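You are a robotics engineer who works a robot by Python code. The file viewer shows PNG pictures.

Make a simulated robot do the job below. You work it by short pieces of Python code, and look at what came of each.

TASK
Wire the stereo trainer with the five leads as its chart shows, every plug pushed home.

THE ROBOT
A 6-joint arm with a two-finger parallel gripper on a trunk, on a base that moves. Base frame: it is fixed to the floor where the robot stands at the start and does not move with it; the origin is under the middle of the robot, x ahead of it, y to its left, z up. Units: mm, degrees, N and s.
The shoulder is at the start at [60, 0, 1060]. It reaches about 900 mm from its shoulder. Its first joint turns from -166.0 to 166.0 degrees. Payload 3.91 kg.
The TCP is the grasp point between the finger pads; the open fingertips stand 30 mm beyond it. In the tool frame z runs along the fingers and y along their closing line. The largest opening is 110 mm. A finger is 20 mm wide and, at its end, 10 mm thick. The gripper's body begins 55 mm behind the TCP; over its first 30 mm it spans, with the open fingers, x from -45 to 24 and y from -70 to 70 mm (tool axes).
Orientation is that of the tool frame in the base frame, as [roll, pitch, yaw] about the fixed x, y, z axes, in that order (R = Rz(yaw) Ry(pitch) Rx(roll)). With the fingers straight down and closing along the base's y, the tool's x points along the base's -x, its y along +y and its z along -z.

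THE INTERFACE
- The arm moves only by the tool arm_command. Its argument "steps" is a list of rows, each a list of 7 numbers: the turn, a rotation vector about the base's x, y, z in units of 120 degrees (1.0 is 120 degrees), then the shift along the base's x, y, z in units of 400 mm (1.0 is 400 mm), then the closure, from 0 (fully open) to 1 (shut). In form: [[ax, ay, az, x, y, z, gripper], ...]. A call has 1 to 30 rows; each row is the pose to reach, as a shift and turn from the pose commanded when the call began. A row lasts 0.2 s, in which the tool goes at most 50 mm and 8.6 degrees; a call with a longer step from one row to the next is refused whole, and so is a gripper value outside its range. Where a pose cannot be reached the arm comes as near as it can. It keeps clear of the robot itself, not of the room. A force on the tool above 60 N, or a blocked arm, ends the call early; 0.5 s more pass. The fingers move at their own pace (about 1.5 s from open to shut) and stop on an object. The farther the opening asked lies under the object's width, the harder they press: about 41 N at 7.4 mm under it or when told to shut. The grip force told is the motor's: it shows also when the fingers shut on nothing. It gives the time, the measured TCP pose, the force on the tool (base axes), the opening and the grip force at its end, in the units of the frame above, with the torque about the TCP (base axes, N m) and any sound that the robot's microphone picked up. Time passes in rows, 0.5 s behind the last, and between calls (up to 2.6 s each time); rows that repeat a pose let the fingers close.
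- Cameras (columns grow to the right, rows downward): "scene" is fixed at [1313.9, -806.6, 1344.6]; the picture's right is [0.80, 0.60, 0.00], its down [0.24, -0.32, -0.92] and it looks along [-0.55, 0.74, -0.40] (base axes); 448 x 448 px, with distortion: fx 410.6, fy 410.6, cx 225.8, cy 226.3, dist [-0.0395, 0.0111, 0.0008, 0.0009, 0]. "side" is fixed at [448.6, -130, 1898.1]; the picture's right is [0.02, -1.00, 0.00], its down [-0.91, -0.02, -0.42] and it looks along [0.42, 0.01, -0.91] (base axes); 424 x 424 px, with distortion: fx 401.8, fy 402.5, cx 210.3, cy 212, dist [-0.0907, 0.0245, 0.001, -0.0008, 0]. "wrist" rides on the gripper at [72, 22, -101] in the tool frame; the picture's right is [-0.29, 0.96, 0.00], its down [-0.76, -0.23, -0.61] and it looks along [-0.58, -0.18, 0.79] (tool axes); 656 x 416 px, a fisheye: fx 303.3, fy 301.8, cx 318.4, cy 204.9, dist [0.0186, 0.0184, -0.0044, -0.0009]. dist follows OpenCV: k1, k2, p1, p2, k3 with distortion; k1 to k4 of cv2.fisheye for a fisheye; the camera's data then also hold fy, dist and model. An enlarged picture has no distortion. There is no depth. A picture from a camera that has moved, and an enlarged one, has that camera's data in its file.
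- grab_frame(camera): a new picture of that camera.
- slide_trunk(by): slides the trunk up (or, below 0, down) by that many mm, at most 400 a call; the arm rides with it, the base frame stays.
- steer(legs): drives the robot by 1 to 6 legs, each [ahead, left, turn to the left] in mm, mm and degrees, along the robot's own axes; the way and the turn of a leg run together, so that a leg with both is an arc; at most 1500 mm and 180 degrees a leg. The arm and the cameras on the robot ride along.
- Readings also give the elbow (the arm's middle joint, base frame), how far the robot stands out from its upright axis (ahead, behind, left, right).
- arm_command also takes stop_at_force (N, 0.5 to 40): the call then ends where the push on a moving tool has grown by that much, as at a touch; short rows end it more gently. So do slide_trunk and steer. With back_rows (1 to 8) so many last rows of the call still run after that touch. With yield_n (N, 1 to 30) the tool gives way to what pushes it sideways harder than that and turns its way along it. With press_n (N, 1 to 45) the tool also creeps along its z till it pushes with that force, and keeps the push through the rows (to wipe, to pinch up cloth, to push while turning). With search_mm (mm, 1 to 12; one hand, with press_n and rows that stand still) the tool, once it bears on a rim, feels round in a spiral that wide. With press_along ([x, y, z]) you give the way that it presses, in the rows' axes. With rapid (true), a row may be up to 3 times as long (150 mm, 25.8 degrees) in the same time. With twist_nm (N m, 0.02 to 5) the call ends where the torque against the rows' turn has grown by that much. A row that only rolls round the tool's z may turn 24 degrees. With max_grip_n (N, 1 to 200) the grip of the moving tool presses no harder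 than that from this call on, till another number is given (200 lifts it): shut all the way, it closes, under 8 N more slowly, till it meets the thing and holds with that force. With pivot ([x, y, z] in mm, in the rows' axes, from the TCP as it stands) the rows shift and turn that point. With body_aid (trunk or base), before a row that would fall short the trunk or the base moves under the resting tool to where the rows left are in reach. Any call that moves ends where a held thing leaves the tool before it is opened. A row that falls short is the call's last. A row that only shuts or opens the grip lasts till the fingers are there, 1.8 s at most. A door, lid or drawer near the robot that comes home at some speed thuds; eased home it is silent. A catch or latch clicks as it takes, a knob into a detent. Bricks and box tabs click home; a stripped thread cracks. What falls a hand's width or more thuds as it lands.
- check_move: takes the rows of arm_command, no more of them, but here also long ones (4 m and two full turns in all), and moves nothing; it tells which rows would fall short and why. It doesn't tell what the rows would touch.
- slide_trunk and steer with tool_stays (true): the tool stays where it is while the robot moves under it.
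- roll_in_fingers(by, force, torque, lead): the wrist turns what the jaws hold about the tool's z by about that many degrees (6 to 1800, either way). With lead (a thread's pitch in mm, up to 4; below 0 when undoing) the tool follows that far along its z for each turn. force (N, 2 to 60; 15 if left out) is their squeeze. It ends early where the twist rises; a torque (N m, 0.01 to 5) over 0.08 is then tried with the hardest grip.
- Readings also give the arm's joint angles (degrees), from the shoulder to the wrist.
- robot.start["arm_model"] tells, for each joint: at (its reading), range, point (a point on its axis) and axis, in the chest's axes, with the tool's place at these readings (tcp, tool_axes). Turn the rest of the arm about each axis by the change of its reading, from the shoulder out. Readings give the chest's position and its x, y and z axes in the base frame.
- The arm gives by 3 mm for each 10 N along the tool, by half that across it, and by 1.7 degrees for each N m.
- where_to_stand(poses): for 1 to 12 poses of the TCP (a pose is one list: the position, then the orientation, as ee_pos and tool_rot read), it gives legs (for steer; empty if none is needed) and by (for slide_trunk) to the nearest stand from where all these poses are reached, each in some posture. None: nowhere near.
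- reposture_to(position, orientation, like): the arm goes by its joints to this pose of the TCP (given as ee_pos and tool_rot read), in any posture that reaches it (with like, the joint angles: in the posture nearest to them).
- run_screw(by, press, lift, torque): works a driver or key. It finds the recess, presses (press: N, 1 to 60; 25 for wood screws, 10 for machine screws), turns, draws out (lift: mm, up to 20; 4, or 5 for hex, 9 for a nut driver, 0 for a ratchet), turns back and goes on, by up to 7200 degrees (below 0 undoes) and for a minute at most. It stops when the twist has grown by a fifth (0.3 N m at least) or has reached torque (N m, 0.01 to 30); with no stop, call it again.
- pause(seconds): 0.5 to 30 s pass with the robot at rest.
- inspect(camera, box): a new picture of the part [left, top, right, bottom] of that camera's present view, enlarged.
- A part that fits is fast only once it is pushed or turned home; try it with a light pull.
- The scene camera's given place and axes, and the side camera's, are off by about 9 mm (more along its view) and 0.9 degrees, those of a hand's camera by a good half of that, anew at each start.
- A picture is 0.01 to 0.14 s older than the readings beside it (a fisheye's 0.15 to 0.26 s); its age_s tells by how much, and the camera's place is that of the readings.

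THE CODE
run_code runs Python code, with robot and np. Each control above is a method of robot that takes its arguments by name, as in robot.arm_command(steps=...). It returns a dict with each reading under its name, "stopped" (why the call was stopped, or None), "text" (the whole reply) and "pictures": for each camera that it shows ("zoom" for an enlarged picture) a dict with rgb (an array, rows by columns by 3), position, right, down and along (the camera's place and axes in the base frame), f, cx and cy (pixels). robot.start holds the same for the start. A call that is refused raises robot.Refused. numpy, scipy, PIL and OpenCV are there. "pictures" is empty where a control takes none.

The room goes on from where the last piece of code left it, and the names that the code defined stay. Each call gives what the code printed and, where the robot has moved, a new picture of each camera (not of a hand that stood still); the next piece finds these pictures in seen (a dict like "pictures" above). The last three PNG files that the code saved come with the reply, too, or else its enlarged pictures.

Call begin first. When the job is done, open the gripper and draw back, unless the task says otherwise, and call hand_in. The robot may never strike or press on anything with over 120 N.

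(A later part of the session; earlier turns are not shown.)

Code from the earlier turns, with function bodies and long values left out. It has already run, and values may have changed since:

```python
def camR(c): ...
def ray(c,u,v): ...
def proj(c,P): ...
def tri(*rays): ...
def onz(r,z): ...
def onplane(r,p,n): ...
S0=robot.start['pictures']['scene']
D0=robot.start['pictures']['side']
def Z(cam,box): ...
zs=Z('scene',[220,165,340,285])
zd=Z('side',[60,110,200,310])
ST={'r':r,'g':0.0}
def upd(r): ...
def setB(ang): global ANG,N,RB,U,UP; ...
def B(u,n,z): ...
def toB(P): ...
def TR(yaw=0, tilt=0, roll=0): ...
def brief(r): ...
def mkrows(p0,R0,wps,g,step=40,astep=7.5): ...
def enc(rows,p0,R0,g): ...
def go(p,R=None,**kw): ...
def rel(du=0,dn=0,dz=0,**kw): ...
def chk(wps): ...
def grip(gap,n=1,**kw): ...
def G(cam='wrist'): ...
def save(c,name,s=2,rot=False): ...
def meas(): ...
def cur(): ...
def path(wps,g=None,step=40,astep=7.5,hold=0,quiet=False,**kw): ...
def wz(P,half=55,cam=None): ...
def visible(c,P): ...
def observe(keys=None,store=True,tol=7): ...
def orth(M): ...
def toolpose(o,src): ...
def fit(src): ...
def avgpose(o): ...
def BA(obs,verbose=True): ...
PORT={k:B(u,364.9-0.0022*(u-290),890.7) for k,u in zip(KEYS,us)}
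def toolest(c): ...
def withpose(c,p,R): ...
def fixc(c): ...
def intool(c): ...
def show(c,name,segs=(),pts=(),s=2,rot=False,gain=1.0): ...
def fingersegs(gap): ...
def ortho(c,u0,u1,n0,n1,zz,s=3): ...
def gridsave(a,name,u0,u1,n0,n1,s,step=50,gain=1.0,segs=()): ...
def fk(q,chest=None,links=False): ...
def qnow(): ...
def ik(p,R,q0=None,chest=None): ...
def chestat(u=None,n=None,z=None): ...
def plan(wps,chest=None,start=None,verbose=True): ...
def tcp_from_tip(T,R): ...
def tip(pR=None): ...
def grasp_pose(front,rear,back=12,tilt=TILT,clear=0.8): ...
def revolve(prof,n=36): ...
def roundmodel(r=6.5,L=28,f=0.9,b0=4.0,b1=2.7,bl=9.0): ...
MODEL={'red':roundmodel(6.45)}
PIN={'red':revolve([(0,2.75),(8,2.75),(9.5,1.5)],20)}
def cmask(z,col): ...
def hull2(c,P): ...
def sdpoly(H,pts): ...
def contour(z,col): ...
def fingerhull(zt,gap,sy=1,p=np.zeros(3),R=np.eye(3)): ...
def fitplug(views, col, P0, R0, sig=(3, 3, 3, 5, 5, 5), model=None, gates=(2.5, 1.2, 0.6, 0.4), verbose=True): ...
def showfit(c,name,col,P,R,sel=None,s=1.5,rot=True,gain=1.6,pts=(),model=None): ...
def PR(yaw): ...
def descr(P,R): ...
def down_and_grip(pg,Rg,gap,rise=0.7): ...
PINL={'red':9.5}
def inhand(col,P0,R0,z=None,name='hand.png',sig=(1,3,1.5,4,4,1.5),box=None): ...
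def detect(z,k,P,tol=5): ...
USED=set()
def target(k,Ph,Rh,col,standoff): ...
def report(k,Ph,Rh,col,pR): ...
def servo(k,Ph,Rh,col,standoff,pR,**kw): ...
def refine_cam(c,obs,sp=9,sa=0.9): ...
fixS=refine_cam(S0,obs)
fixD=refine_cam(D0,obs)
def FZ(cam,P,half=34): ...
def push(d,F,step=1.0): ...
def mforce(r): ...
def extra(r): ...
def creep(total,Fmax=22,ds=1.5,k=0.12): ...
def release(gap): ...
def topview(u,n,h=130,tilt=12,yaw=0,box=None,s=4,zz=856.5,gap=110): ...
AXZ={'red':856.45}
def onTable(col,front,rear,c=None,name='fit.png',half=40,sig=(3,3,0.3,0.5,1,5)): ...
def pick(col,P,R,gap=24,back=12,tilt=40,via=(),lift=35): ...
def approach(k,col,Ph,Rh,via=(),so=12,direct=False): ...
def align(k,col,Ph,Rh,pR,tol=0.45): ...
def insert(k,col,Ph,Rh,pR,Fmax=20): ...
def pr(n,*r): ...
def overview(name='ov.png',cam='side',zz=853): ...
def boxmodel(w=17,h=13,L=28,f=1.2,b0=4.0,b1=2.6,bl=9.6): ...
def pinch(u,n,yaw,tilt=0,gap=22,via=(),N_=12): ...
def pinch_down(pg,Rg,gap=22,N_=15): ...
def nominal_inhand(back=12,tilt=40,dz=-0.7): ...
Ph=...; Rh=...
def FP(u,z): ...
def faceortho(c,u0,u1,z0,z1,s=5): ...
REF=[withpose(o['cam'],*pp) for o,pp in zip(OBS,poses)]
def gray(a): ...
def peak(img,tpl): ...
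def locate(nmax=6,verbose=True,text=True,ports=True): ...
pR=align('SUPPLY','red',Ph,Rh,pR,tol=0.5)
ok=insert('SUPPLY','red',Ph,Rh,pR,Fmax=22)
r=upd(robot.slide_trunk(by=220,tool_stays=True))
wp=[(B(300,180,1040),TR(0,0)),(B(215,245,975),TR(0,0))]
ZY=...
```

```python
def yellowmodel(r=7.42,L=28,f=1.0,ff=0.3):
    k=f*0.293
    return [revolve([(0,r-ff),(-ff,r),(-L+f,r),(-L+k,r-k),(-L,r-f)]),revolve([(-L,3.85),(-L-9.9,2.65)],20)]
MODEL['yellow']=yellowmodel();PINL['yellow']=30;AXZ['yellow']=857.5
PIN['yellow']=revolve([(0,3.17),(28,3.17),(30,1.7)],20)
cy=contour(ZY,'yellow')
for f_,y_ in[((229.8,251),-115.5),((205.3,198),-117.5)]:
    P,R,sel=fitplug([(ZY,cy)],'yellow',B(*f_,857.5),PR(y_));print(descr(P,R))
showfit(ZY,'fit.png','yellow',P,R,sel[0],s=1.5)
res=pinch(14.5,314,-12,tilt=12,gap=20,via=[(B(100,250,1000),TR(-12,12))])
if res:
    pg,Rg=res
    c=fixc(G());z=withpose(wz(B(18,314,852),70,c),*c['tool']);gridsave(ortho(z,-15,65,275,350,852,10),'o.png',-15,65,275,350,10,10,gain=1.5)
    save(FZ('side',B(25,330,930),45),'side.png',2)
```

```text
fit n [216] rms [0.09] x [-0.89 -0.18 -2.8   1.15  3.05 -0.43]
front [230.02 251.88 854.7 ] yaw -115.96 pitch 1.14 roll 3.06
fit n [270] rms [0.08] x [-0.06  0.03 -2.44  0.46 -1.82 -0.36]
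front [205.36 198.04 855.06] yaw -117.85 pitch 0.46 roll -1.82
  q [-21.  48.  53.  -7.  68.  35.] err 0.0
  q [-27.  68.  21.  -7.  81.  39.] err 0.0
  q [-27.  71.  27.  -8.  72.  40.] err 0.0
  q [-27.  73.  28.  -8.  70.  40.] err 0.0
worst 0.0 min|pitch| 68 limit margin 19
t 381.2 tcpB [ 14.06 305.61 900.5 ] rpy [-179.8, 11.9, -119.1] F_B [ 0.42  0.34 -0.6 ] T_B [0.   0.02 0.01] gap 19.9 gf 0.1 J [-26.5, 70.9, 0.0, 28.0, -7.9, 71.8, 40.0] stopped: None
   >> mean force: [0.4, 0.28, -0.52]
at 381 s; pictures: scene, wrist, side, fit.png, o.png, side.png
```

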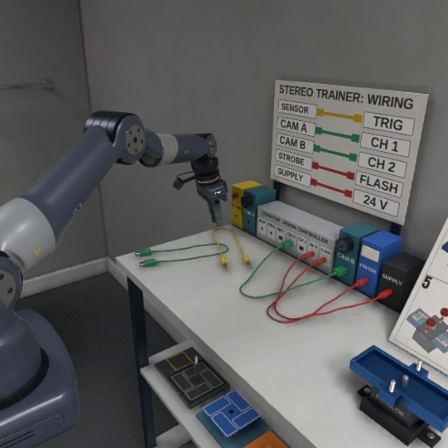

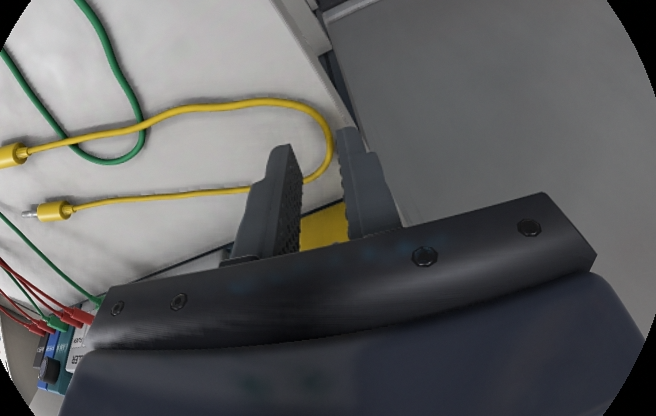

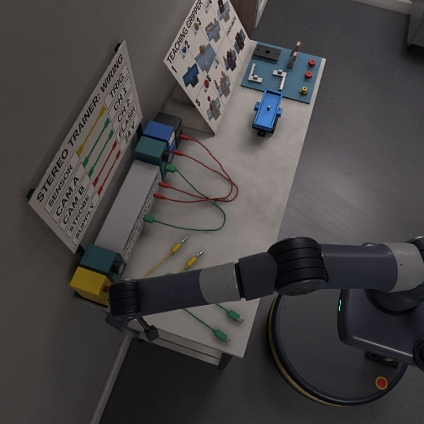

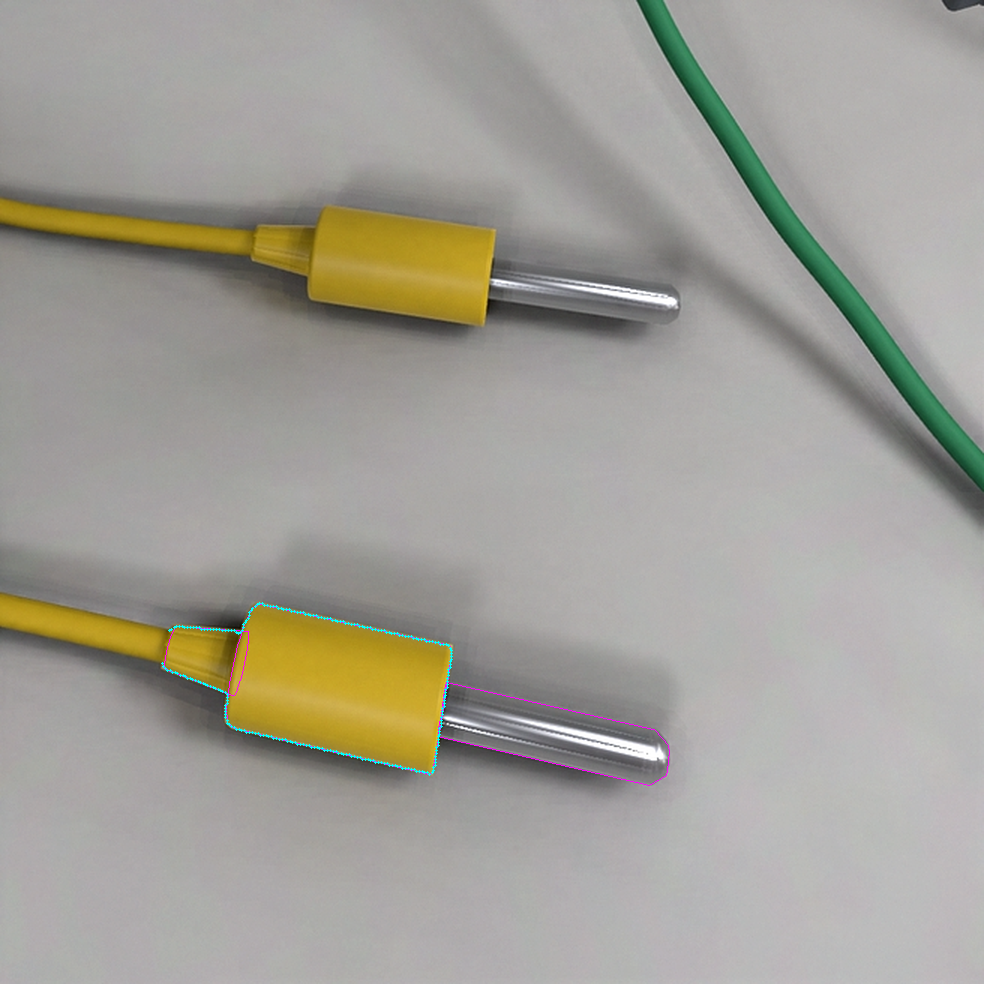

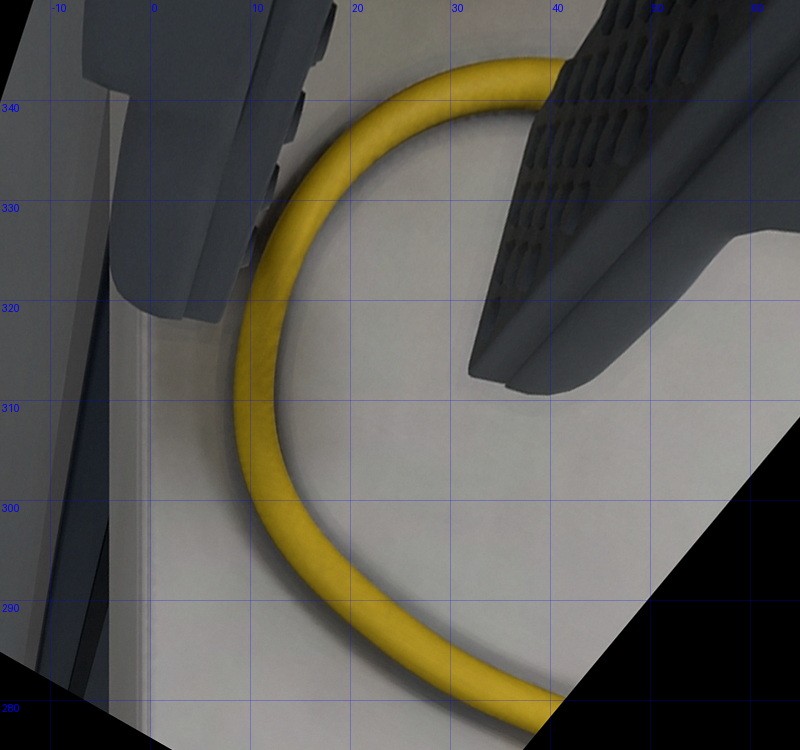

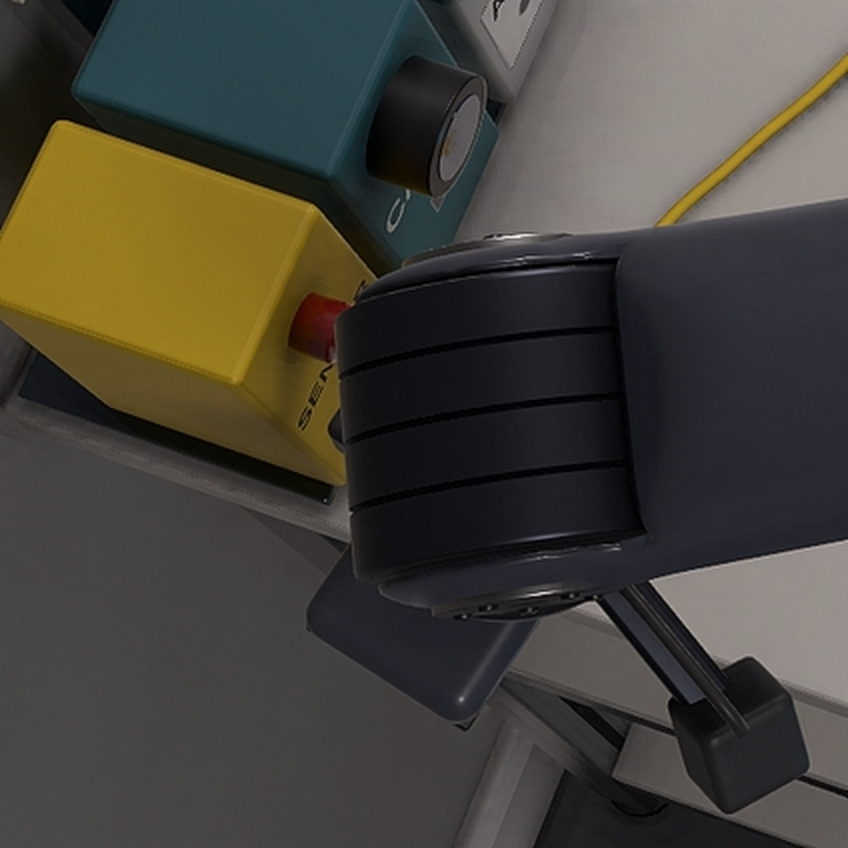

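```python
if pinch_down(pg-U*2.3+N*5,Rg,gap=20,N_=18):
    rel(du=5,dn=-10,dz=50,step=8,hold=2)
    save(Z('wrist',[250,70,400,220]),'a.png',1.2,True)
    save(Z('scene',[160,160,300,300]),'b.png',2)
```

```text
t 384.4 tcpB [ 11.47 312.24 880.9 ] rpy [-179.9, 11.9, -119.1] F_B [-0.66  0.11 -0.1 ] T_B [-0.01  0.04  0.  ] gap 20.0 gf 0.6 J [-26.5, 73.9, 0.0, 25.4, -7.8, 71.4, 40.0] stopped: stopped in row 8: the force on the tool changed by as much as was asked; the commanded pose now lies on the row's line, as far along as the tool got
   >> stopped in row 8: the force on the tool changed by as much as was asked; the commanded pose now lies on the row's line, as far along as the tool got
t 386.6 tcpB [ 11.53 312.36 880.9 ] rpy [-179.9, 12.0, -119.1] F_B [ 0.97 -0.43  0.3 ] T_B [ 0.03 -0.02 -0.03] gap 2.9 gf 19.3 J [-26.4, 73.9, 0.0, 25.4, -7.7, 71.3, 39.9] stopped: None
   >> mean force: [-0.12, -0.27, 0.45]
t 388.5 tcpB [ 15.24 301.47 931.3 ] rpy [-179.9, 11.9, -119.1] F_B [0.02 0.95 0.3 ] T_B [-0.04 -0.02  0.02] gap 2.9 gf 18.9 J [-26.4, 67.8, 0.0, 28.8, -7.6, 73.9, 39.6] stopped: None
   >> mean force: [0.44, -0.19, 0.28]
at 389 s; pictures: scene, wrist, side, a.png, b.png
```

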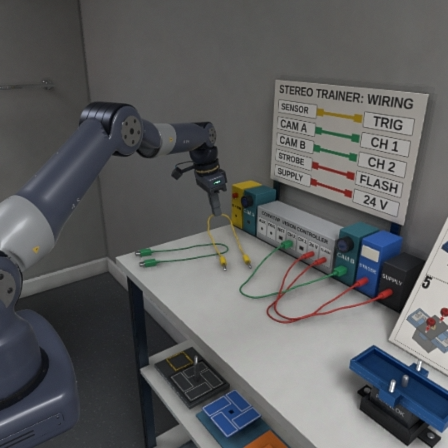

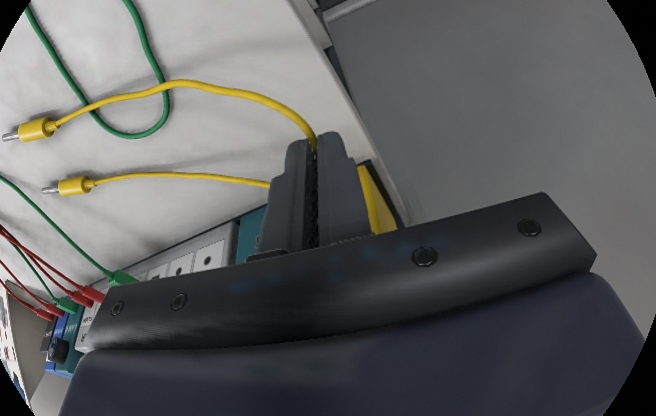

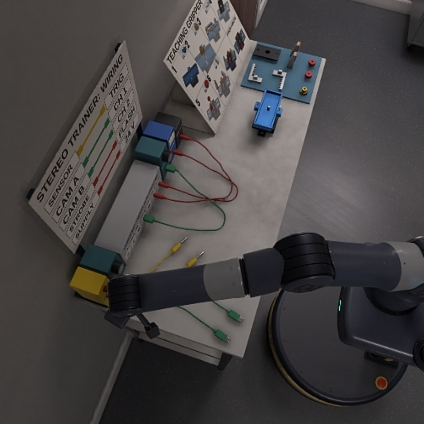

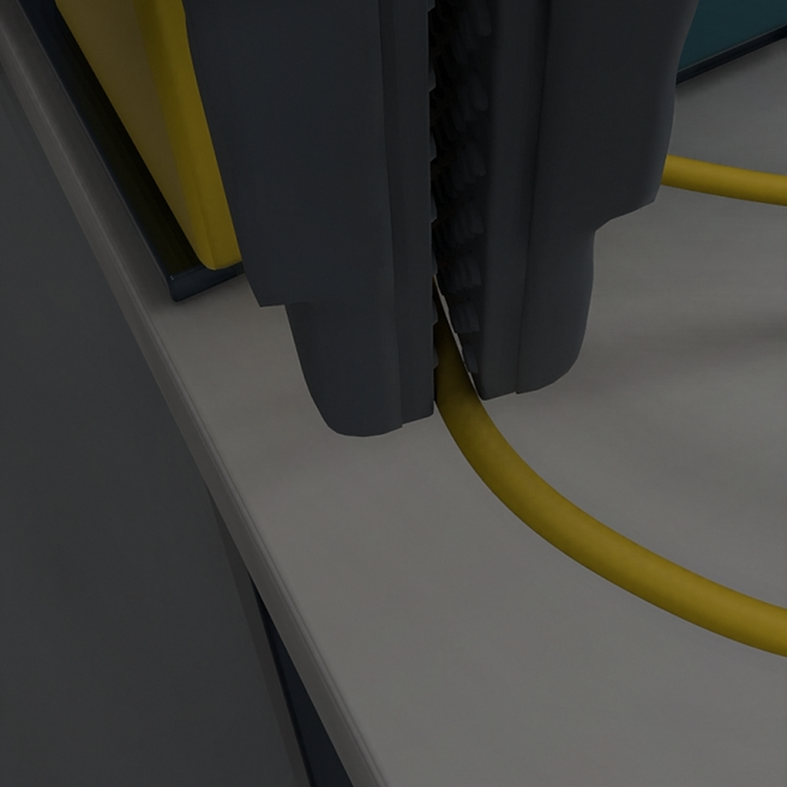

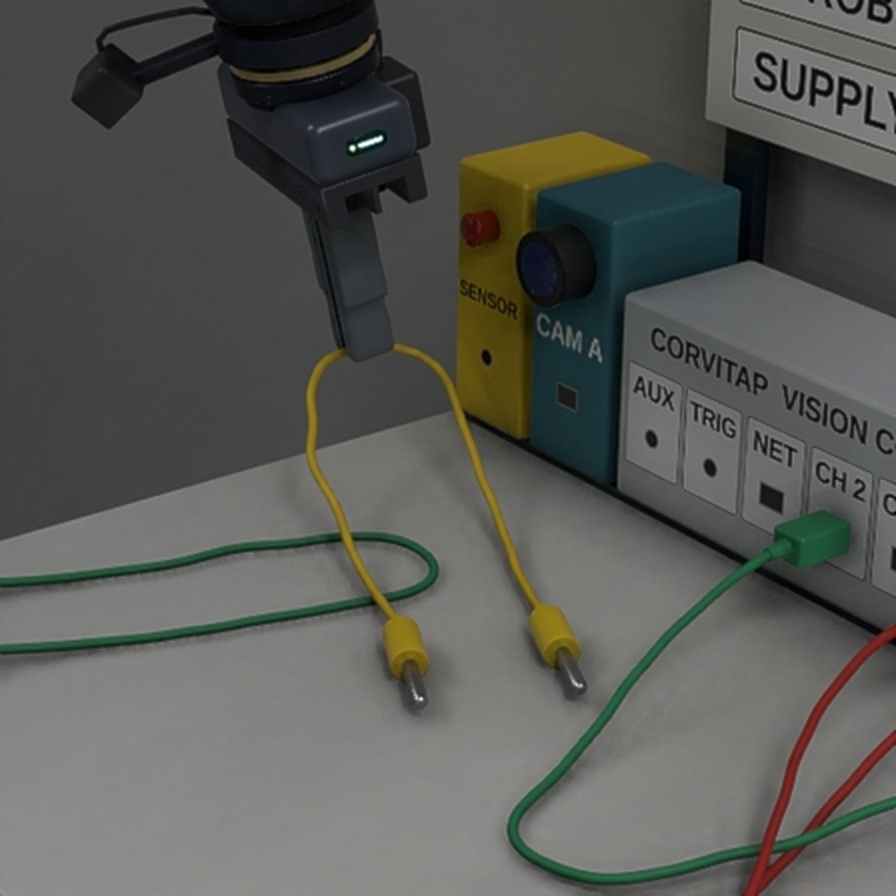

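```python
Rc=cur()[1]
path([(tcp_from_tip(B(17,283,885),Rc),Rc),(tcp_from_tip(B(16,282,856),Rc),Rc)],step=6,hold=2,stop_at_force=5)
grip(18,3)
rel(dz=30,step=10,quiet=True)
R=TR(-18,0)
wp=[(tcp_from_tip(B(16,280,885),R),R)]
if plan(wp):
    path(wp,hold=3)
    c=fixc(G());z=withpose(wz(B(20,280,852),80,c),*c['tool']);gridsave(ortho(z,-15,75,235,325,852,10),'o.png',-15,75,235,325,10,10,gain=1.5)
```

```text
t 395.1 tcpB [ 16.37 277.   885.  ] rpy [-179.9, 11.9, -119.1] F_B [-0.18  0.26  0.7 ] T_B [-0.03  0.01  0.02] gap 2.9 gf 19.9 J [-27.6, 66.2, 0.0, 40.5, -8.3, 64.2, 42.2] stopped: None
   >> mean force: [-0.39, 0.1, 0.15]
t 396.2 tcpB [ 15.81 275.78 886.3 ] rpy [-179.8, 11.9, -119.1] F_B [0.04 0.54 0.1 ] T_B [-0.01 -0.01 -0.01] gap 18.3 gf 0.1 J [-27.5, 66.1, 0.0, 40.4, -8.3, 64.4, 42.2] stopped: None
   >> mean force: [-0.12, 0.12, 0.14]
  q [-25.  72.  22.   0.  86.  43.] err 0.0
worst 0.0 min|pitch| 86 limit margin 20
t 398.5 tcpB [ 15.84 280.71 915.8 ] rpy [-179.9, -0.2, -125.2] F_B [-0.9   0.87 -0.4 ] T_B [ 0.03 -0.02  0.  ] gap 18.3 gf 0.0 J [-25.0, 72.7, 0.0, 21.0, 0.1, 86.4, 42.7] stopped: None
   >> mean force: [0.23, 0.17, 0.49]
at 399 s; pictures: scene, wrist, side, o.png
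```

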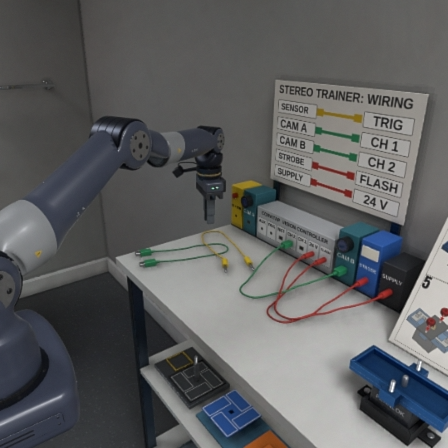

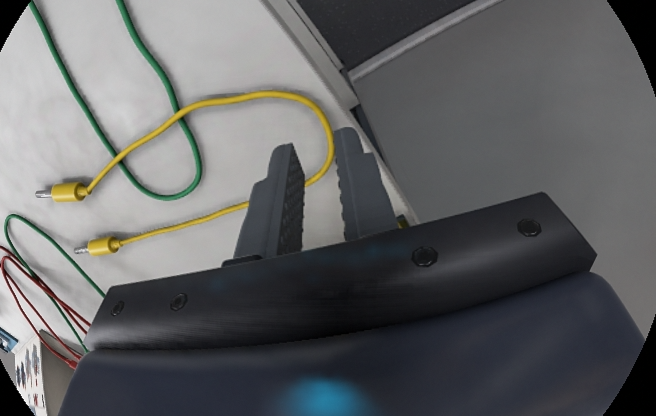

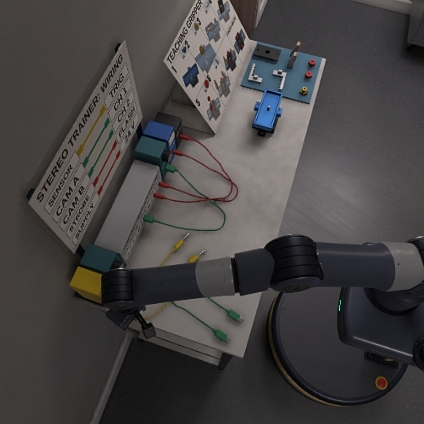

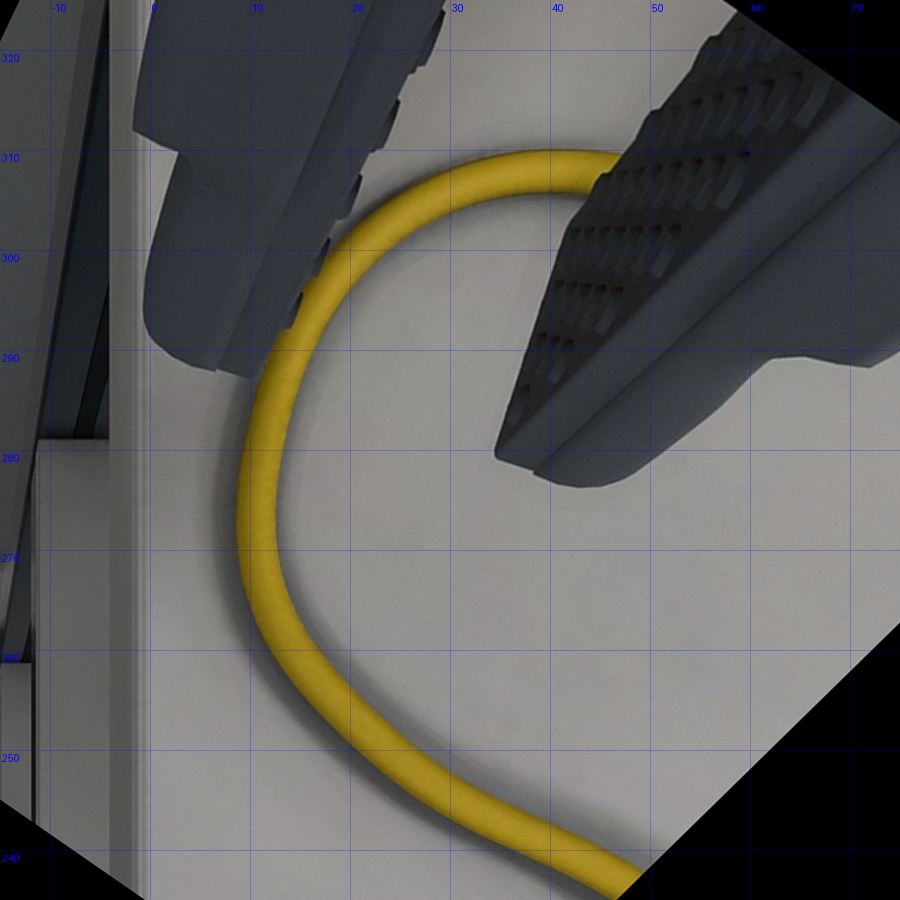

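```python
R=TR(-14,0);pg=tcp_from_tip(B(12.7,285,850.8),R)
go(pg+UP*18,R,hold=1,quiet=True)
if pinch_down(pg,R,gap=18,N_=18):
    R=cur()[1]
    path([(B(18,280,930),R)],step=8,hold=2)
    save(Z('wrist',[250,70,400,220]),'a.png',1.2,True)
    if ST['r']['finger_gap']>3.0:
        wp=[(B(45,268,1000),R),(B(95,250,1070),R),(B(160,232,1120),R),(B(205,220,1150),R),(B(210,218,1185),R)]
        if plan(wp):
            path(wp,step=7,hold=2)
            r=upd(robot.pause(seconds=8));brief(r)
            save(Z('scene',[130,90,360,320]),'b.png',2)
```

```text
t 402.3 tcpB [ 13.47 285.63 881.3 ] rpy [-179.9, -0.2, -121.5] F_B [-0.5   0.26  0.  ] T_B [-0.01 -0.   -0.03] gap 18.3 gf 0.0 J [-25.1, 76.4, 0.0, 19.8, 0.1, 84.0, 39.0] stopped: stopped in row 8: the force on the tool changed by as much as was asked; the commanded pose now lies on the row's line, as far along as the tool got
   >> stopped in row 8: the force on the tool changed by as much as was asked; the commanded pose now lies on the row's line, as far along as the tool got
t 404.6 tcpB [ 13.31 285.47 881.4 ] rpy [-179.7, 0.2, -121.4] F_B [-0.14 -0.57  0.9 ] T_B [ 0.   -0.01 -0.04] gap 3.2 gf 19.0 J [-25.3, 76.1, 0.0, 20.3, -0.3, 83.5, 39.2] stopped: None
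   >> mean force: [-0.03, -0.17, 0.1]
t 406.5 tcpB [ 18.19 281.23 928.3 ] rpy [-179.7, 0.2, -121.4] F_B [0.2  0.69 0.3 ] T_B [-0.01  0.01 -0.03] gap 3.2 gf 19.0 J [-25.0, 71.3, 0.0, 21.6, -0.3, 87.0, 38.9] stopped: None
   >> mean force: [0.3, 0.03, 0.65]
  q [-23.  63.  25.   0.  92.  37.] err 0.0
  q [-20.  54.  31.   0.  95.  34.] err 0.0
  q [-14.  46.  37.   0.  98.  28.] err 0.0
  q [-10.  42.  38.   0. 100.  24.] err 0.0
  q [ -9.  42.  32.   0. 106.  23.] err 0.0
worst 0.0 min|pitch| 92 limit margin 9
t 418.5 tcpB [ 210.44  217.52 1183.4 ] rpy [-179.8, 0.2, -121.4] F_B [-0.09  0.29 -0.4 ] T_B [ 0.01  0.01 -0.01] gap 3.2 gf 18.6 J [-9.5, 41.9, 0.0, 32.5, -0.3, 105.5, 23.3] stopped: None
   >> mean force: [0.29, 0.15, -0.44]
t 426.6 tcpB [ 210.34  217.49 1183.2 ] rpy [-179.8, 0.2, -121.4] F_B [-0.5   0.26 -0.7 ] T_B [0.02 0.03 0.01] gap 3.2 gf 18.5 J [-9.5, 41.9, 0.0, 32.5, -0.3, 105.4, 23.4] stopped: None
   >> mean force: [-0.07, 0.06, -0.28]
at 427 s; pictures: scene, wrist, side, a.png, b.png
```

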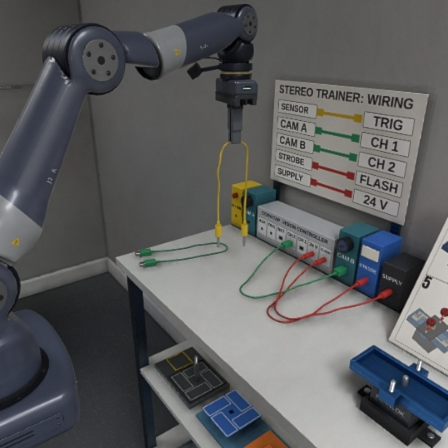

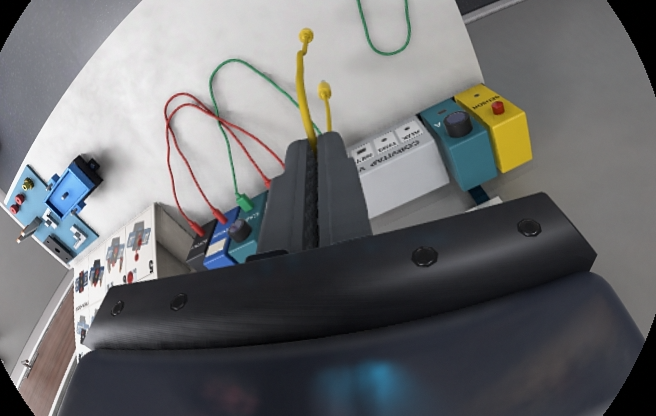

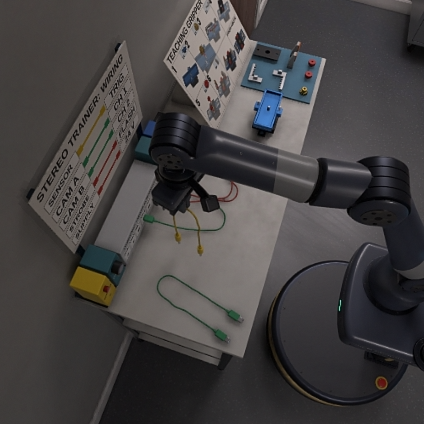

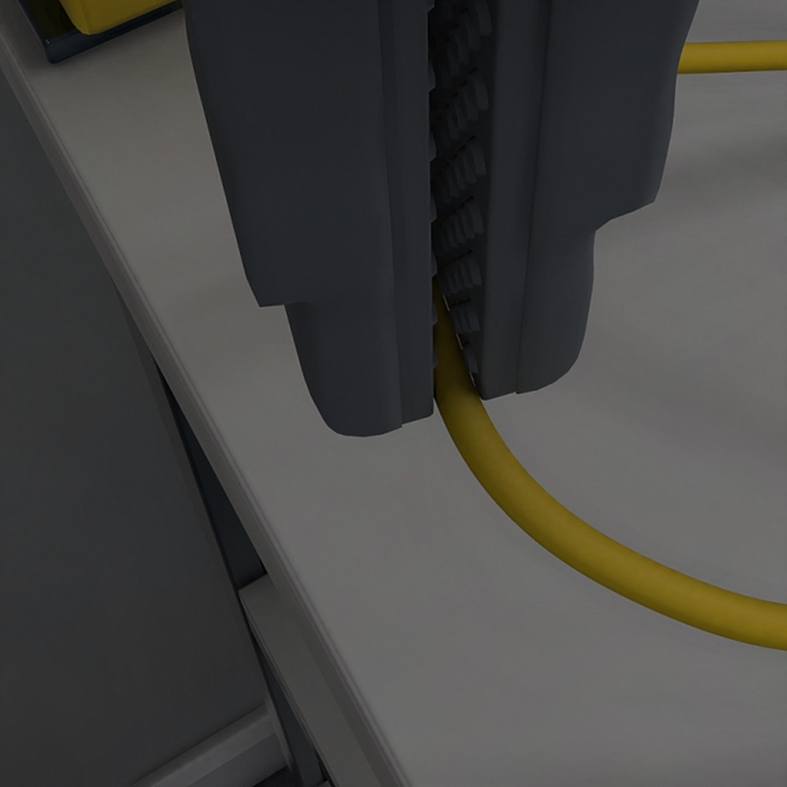

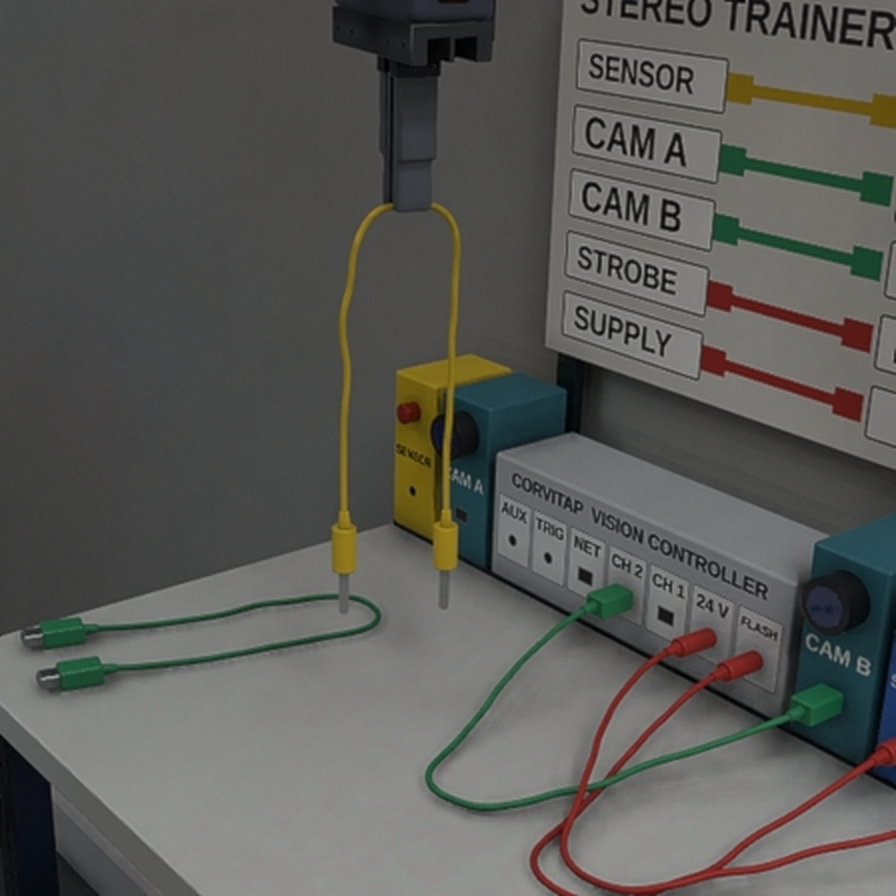

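```python
def hang_h(scene_px,side_px):
    P,e=tri(ray(fixS(S0),*scene_px),ray(fixD(D0),*side_px));return toB(P),e
print(hang_h((218,246),(201,255)),hang_h((244,245),(179,243)))
wp=[(B(208,225,1175),TR(40,0)),(B(205,255,1170),TR(92,0))]
if plan(wp):
    path(wp,step=5,astep=3.5,hold=1)
    r=upd(robot.pause(seconds=12))
    zz=fixS(Z('scene',[130,90,360,320]));save(zz,'a.png',2)
    zt=fixD(Z('side',[120,170,260,310]));save(zt,'b.png',2)
```

```text
(array([202.47, 179.33, 909.88]), [0.12, 0.12]) (array([218.4 , 246.04, 900.53]), [0.12, 0.12])
  q [ -9.  43.  31.   0. 105. -31.] err 0.0
  q [ -9.  51.  19.   0. 110. -83.] err 0.0
worst 0.0 min|pitch| 105 limit margin 5
t 433.7 tcpB [ 204.77  255.55 1169.2 ] rpy [179.7, 0.2, -15.2] F_B [ 0.07  0.13 -0.4 ] T_B [-0.02  0.02  0.02] gap 3.2 gf 19.0 J [-9.2, 51.2, 0.0, 18.9, 0.3, 110.1, -83.0] stopped: None
at 446 s; pictures: scene, wrist, side, a.png, b.png
```

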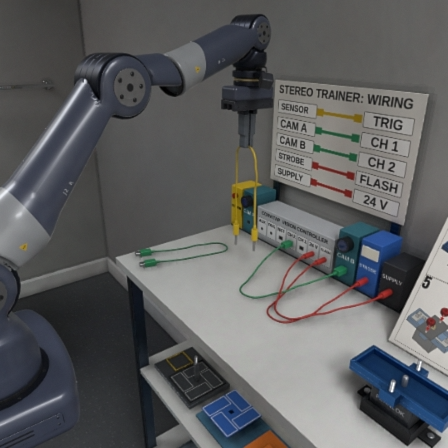

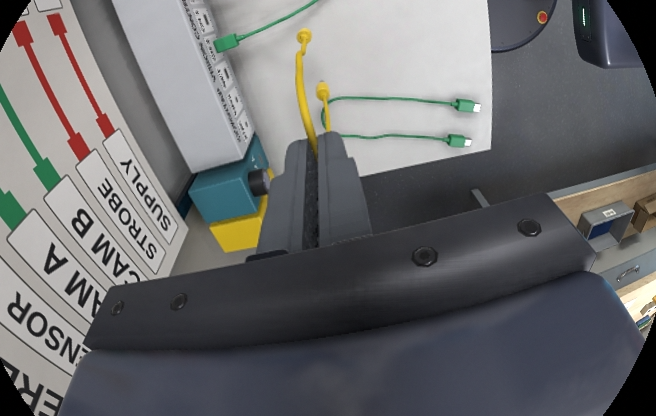

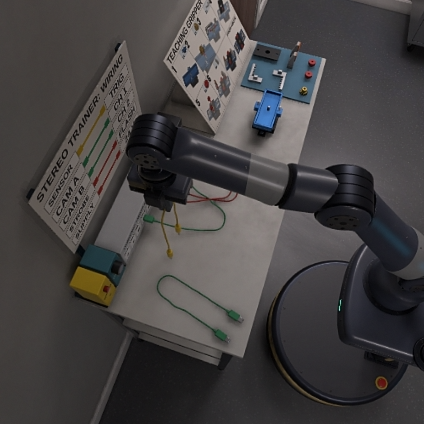

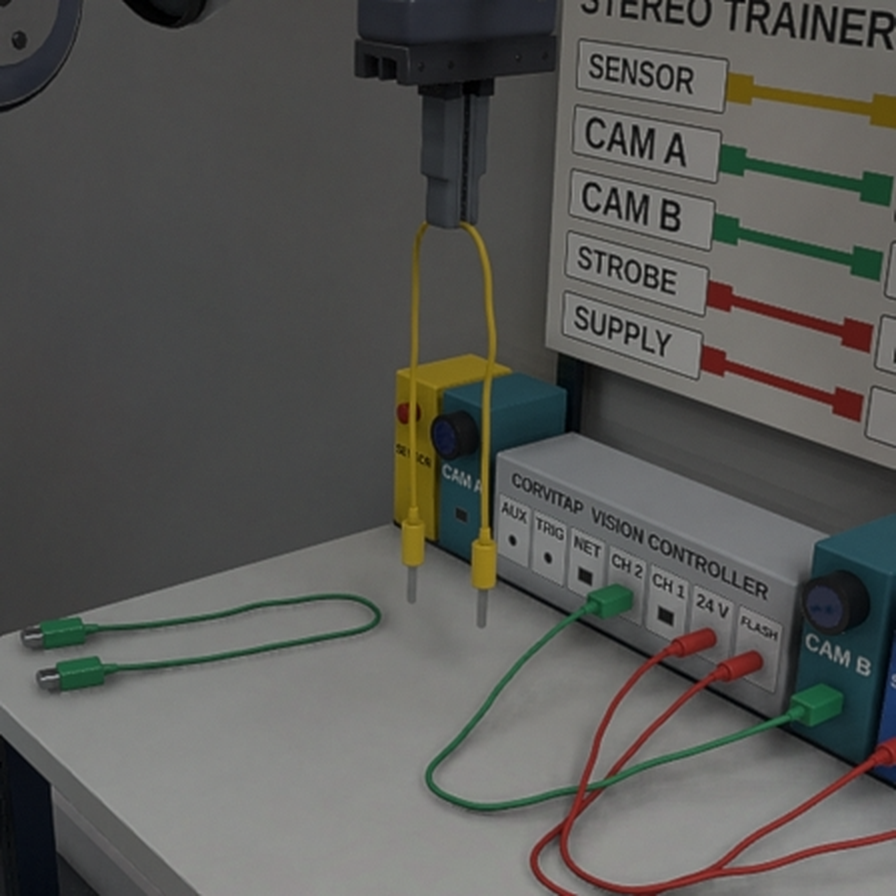

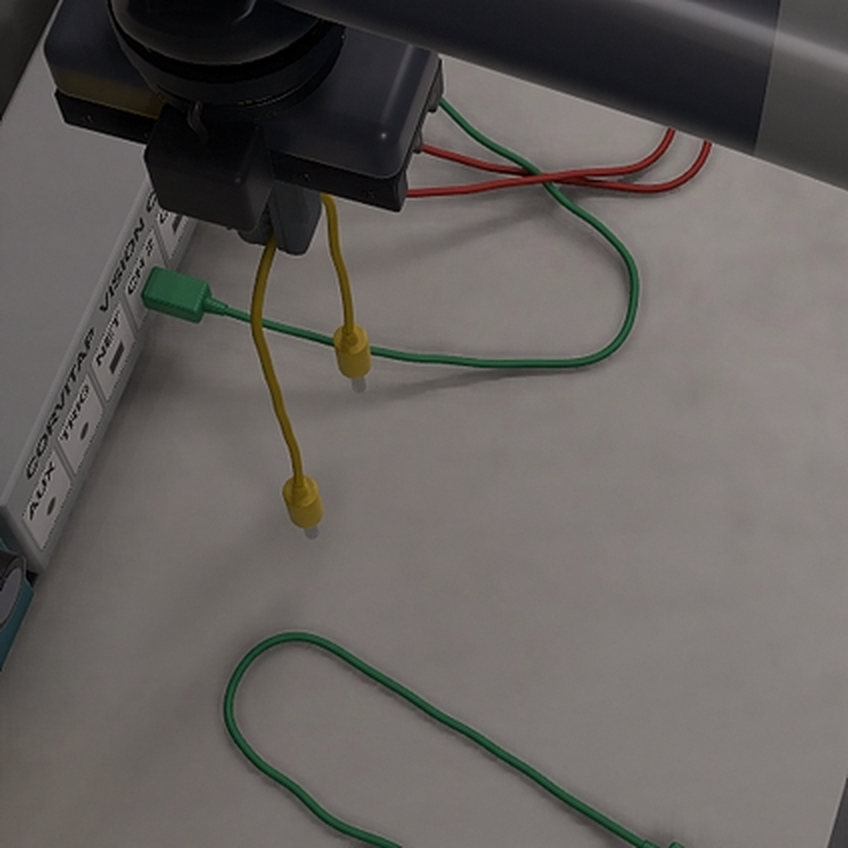

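```python
for a,b in[((205.5,300),(156.5,268)),((241,313),(180,195))]: pr('tip',ray(zz,*a),ray(zt,*b))
R=cur()[1]
wp=[(B(203,n,z_),R) for n,z_ in[(275,1148),(268,1136),(250,1125),(225,1112),(200,1098)]]
if plan(wp):
    path(wp,step=4,hold=3)
    save(Z('scene',[150,130,330,310]),'a.png',2)
```

```text
tip [175.85 253.24 884.42] [0.46, 0.46]
tip [243.88 255.94 892.36] [0.55, 0.55]
  q [ -9.  56.  13.   0. 110. -83.] err 0.0
  q [ -9.  53.  22.   0. 106. -83.] err 0.0
  q [-10.  48.  32.   0. 100. -83.] err 0.0
  q [-10.  43.  44.   0.  94. -82.] err 0.0
  q [-10.  38.  53.   0.  89. -82.] err 0.0
worst 0.0 min|pitch| 89 limit margin 5
t 453.8 tcpB [ 203.03  199.61 1097.  ] rpy [179.8, 0.2, -15.2] F_B [ 1.18  0.26 -0.5 ] T_B [-0.    0.01 -0.03] gap 3.2 gf 19.1 J [-10.4, 38.5, 0.0, 52.9, 0.3, 88.8, -81.8] stopped: None
   >> mean force: [-0.15, 0.28, -0.07]
at 454 s; pictures: scene, wrist, side, a.png
```

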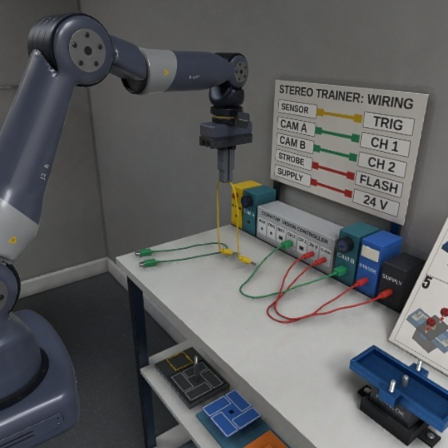

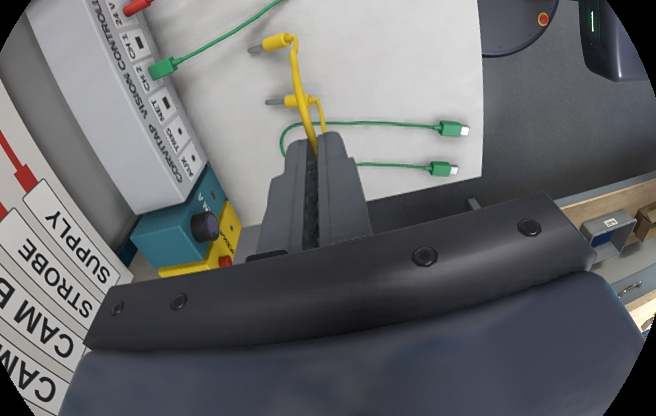

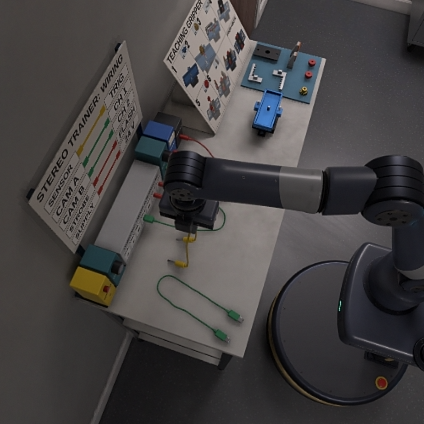

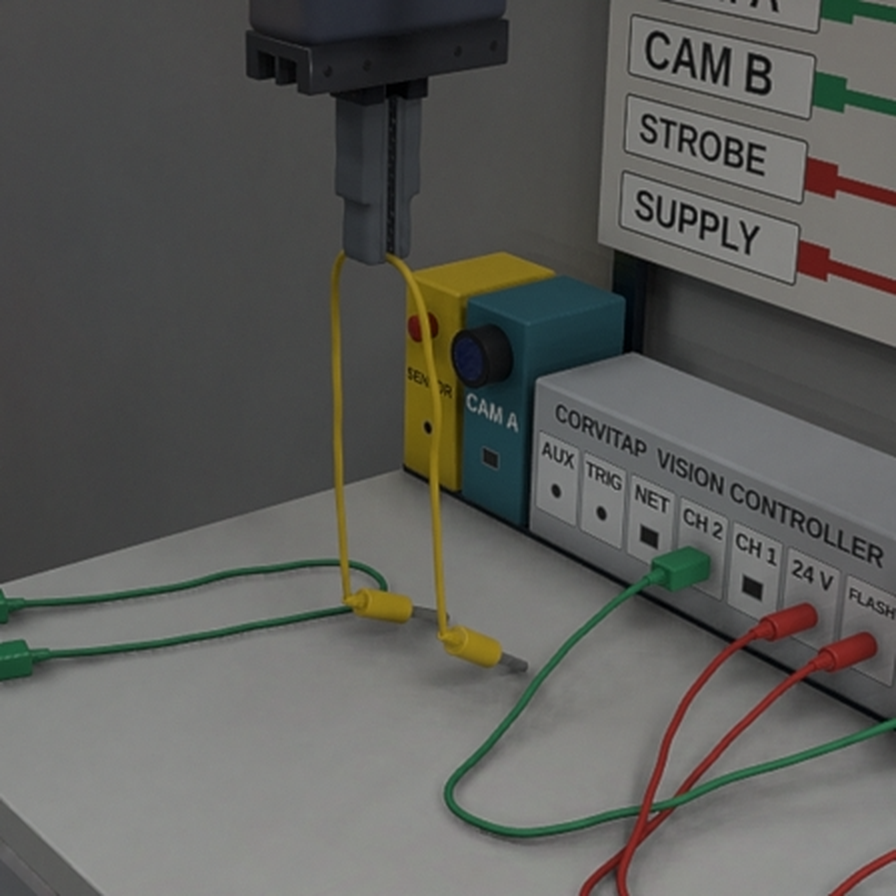

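```python
R=cur()[1]
wp=[(B(203,n,z_),R) for n,z_ in[(165,1066),(115,1020),(55,955),(15,905),(8,885)]]
if plan(wp):
    path(wp,step=8,hold=3)
    grip(16,3)
    rel(dz=70,step=15,quiet=True)
    res=pinch(117,266,77,gap=22,via=[(B(150,150,1000),TR(80,0))])
    if res:
        pg,Rg=res
        c=fixc(G());z=withpose(wz(B(117,266,852),70,c),*c['tool']);gridsave(ortho(z,75,160,230,300,852,10),'o.png',75,160,230,300,10,10,gain=1.5)
```

```text
q [-11.  34.  66.   0.  80. -81.] err 0.0
  q [-12.  29.  82.   0.  70. -80.] err 0.0
  q [-14.  26.  98.   0.  55. -78.] err 0.0
  q [-16.  28. 108.   0.  44. -77.] err 0.0
  q [-16.  30. 110.   0.  40. -76.] err 0.0
worst 0.0 min|pitch| 40 limit margin 35
t 463.5 tcpB [201.98   9.28 883.9 ] rpy [179.8, 0.2, -15.2] F_B [-0.46 -0.88 -0.1 ] T_B [-0.   -0.02  0.03] gap 3.2 gf 18.6 J [-15.9, 30.6, 0.0, 109.7, 0.4, 39.8, -76.7] stopped: None
   >> mean force: [0.08, 0.13, -0.06]
t 464.6 tcpB [202.32   9.18 884.4 ] rpy [179.7, 0.2, -15.2] F_B [ 0.33  0.63 -0.1 ] T_B [ 0.01 -0.02  0.  ] gap 16.2 gf 0.0 J [-15.9, 30.5, 0.0, 109.6, 0.4, 40.0, -76.7] stopped: None
   >> mean force: [0.08, 0.12, 0.33]
  q [-17.  37.  73.   0.  70. -63.] err 0.0
  q [-17.  58.  40.   0.  82. -60.] err 0.0
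  q [-17.  63.  44.   0.  73. -60.] err 0.0
  q [-17.  64.  45.   0.  71. -60.] err 0.0
worst 0.0 min|pitch| 61 limit margin 33
t 468.7 tcpB [118.8  264.91 897.6 ] rpy [179.6, 0.2, -30.2] F_B [ 0.06 -0.19 -0.3 ] T_B [-0.04 -0.05  0.01] gap 22.1 gf 0.0 J [-17.0, 62.4, 0.0, 44.9, 0.4, 72.8, -60.4] stopped: None
   >> mean force: [-0.14, 0.3, -0.37]
at 469 s; pictures: scene, wrist, side, o.png
```

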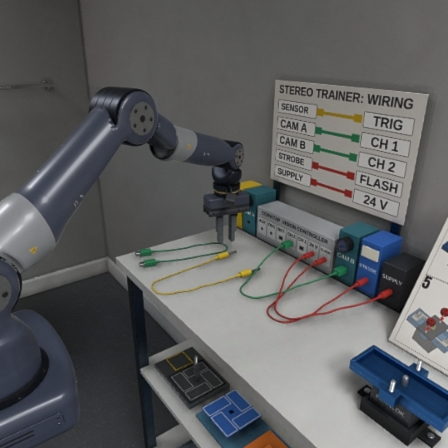

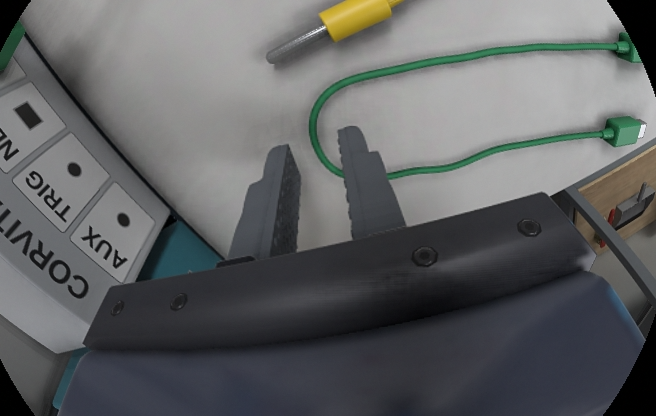

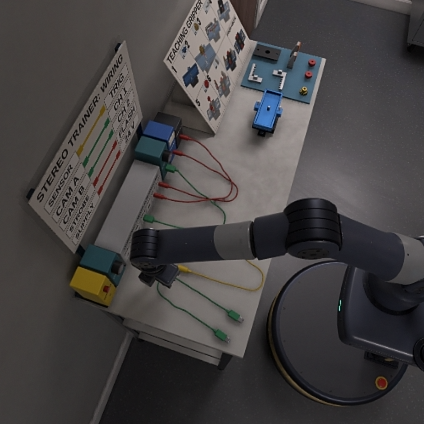

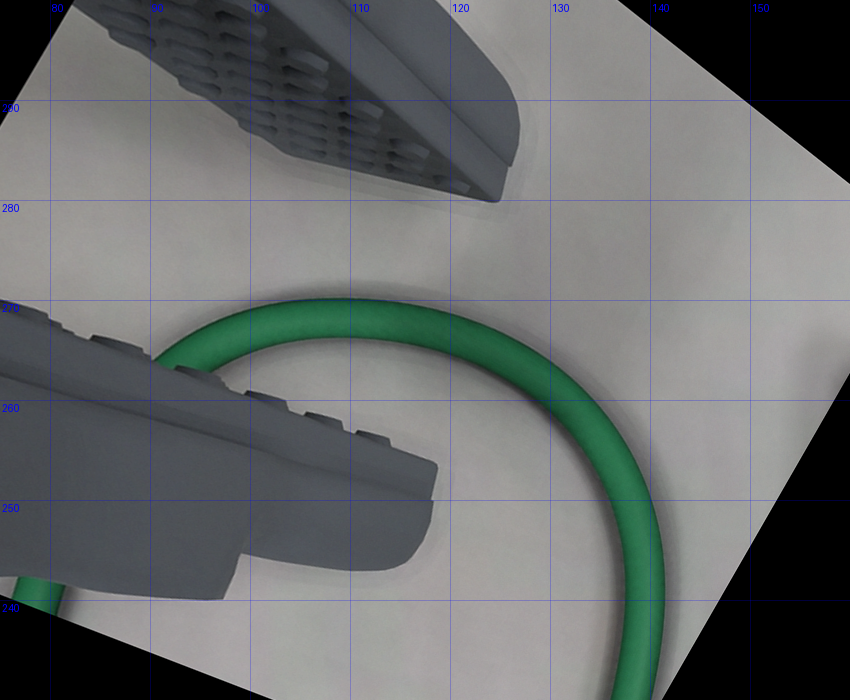

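```python
for u_,n_,y_ in[(330,50,85),(330,112,85),(330,50,100),(330,112,65)]:
    R_=TR(y_,40);print(u_,n_,y_,*ik(tcp_from_tip(B(u_,n_,857),R_),R_,np.array([25,20,90,40,75,-100.]),chestat(z=820)))
if pinch_down(pg+N*1-U*2,Rg,gap=22,N_=16):
    R=cur()[1]
    path([(B(113,255,930),R)],step=8,hold=2)
    if ST['r']['finger_gap']>3.0:
        wp=[(B(107,232,1000),R),(B(100,195,1065),R),(B(92,150,1108),R),(B(88,125,1130),R),(B(90,120,1165),R)]
        if plan(wp):
            path(wp,step=7,hold=2)
            r=upd(robot.pause(seconds=8));brief(r)
            save(Z('scene',[90,90,320,320]),'b.png',2)
```

```text
330 50 85 [  26.31   20.5    87.86   36.8    88.98 -118.01] 7.798669668703103e-06
330 112 85 [  22.9    28.71   76.38   37.73   89.6  -113.43] 1.0472290633730492e-05
330 50 100 [  23.84   25.57   80.91   32.55   97.32 -126.79] 1.2620593277770803e-05
330 112 65 [  23.92   21.14   87.     41.64   75.64 -101.29] 1.250549250273245e-06
t 471.6 tcpB [114.41 266.9  879.1 ] rpy [179.6, 0.2, -30.2] F_B [0.51 0.05 1.4 ] T_B [-0.03 -0.01 -0.02] gap 22.1 gf 0.0 J [-17.3, 64.4, 0.0, 44.3, 0.4, 71.5, -60.1] stopped: stopped in row 6: the force on the tool changed by as much as was asked; the commanded pose now lies on the row's line, as far along as the tool got
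   >> stopped in row 6: the force on the tool changed by as much as was asked; the commanded pose now lies on the row's line, as far along as the tool got
t 474.7 tcpB [115.62 266.02 880.8 ] rpy [179.7, 0.4, -30.3] F_B [ 0.18 -0.26  0.2 ] T_B [0.03 0.03 0.  ] gap 3.2 gf 19.3 J [-17.2, 64.1, 0.0, 44.7, 0.5, 71.2, -60.2] stopped: None
   >> mean force: [0.07, 0.18, -0.02]
t 476.6 tcpB [113.54 254.89 930.4 ] rpy [179.7, 0.4, -30.3] F_B [0.19 0.06 1.5 ] T_B [ 0.01 -0.01  0.01] gap 3.2 gf 19.0 J [-17.7, 58.7, 0.0, 46.2, 0.5, 75.0, -59.8] stopped: None
   >> mean force: [0.14, -0.06, -0.22]
  q [-19.  52.  47.   0.  81. -58.] err 0.0
  q [-21.  43.  51.   0.  86. -57.] err 0.0
  q [-23.  35.  56.   0.  89. -54.] err 0.0
  q [-25.  32.  58.   0.  90. -52.] err 0.0
  q [-25.  30.  54.   0.  96. -52.] err 0.0
worst 0.0 min|pitch| 81 limit margin 19
t 486.0 tcpB [  90.37  119.79 1166.1 ] rpy [179.7, 0.4, -30.3] F_B [ 0.04  0.22 -0.6 ] T_B [0.02 0.03 0.02] gap 3.2 gf 18.1 J [-24.9, 30.2, 0.0, 53.9, 0.5, 95.8, -52.3] stopped: None
   >> mean force: [-0.35, -0.03, 0.01]
t 494.1 tcpB [  90.34  119.89 1165.9 ] rpy [179.7, 0.4, -30.3] F_B [ 0.97 -0.43  0.  ] T_B [-0.01  0.02 -0.02] gap 3.2 gf 18.8 J [-24.9, 30.2, 0.0, 53.9, 0.5, 95.8, -52.3] stopped: None
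   >> mean force: [0.03, -0.07, -0.32]
at 494 s; pictures: scene, wrist, side, b.png
```

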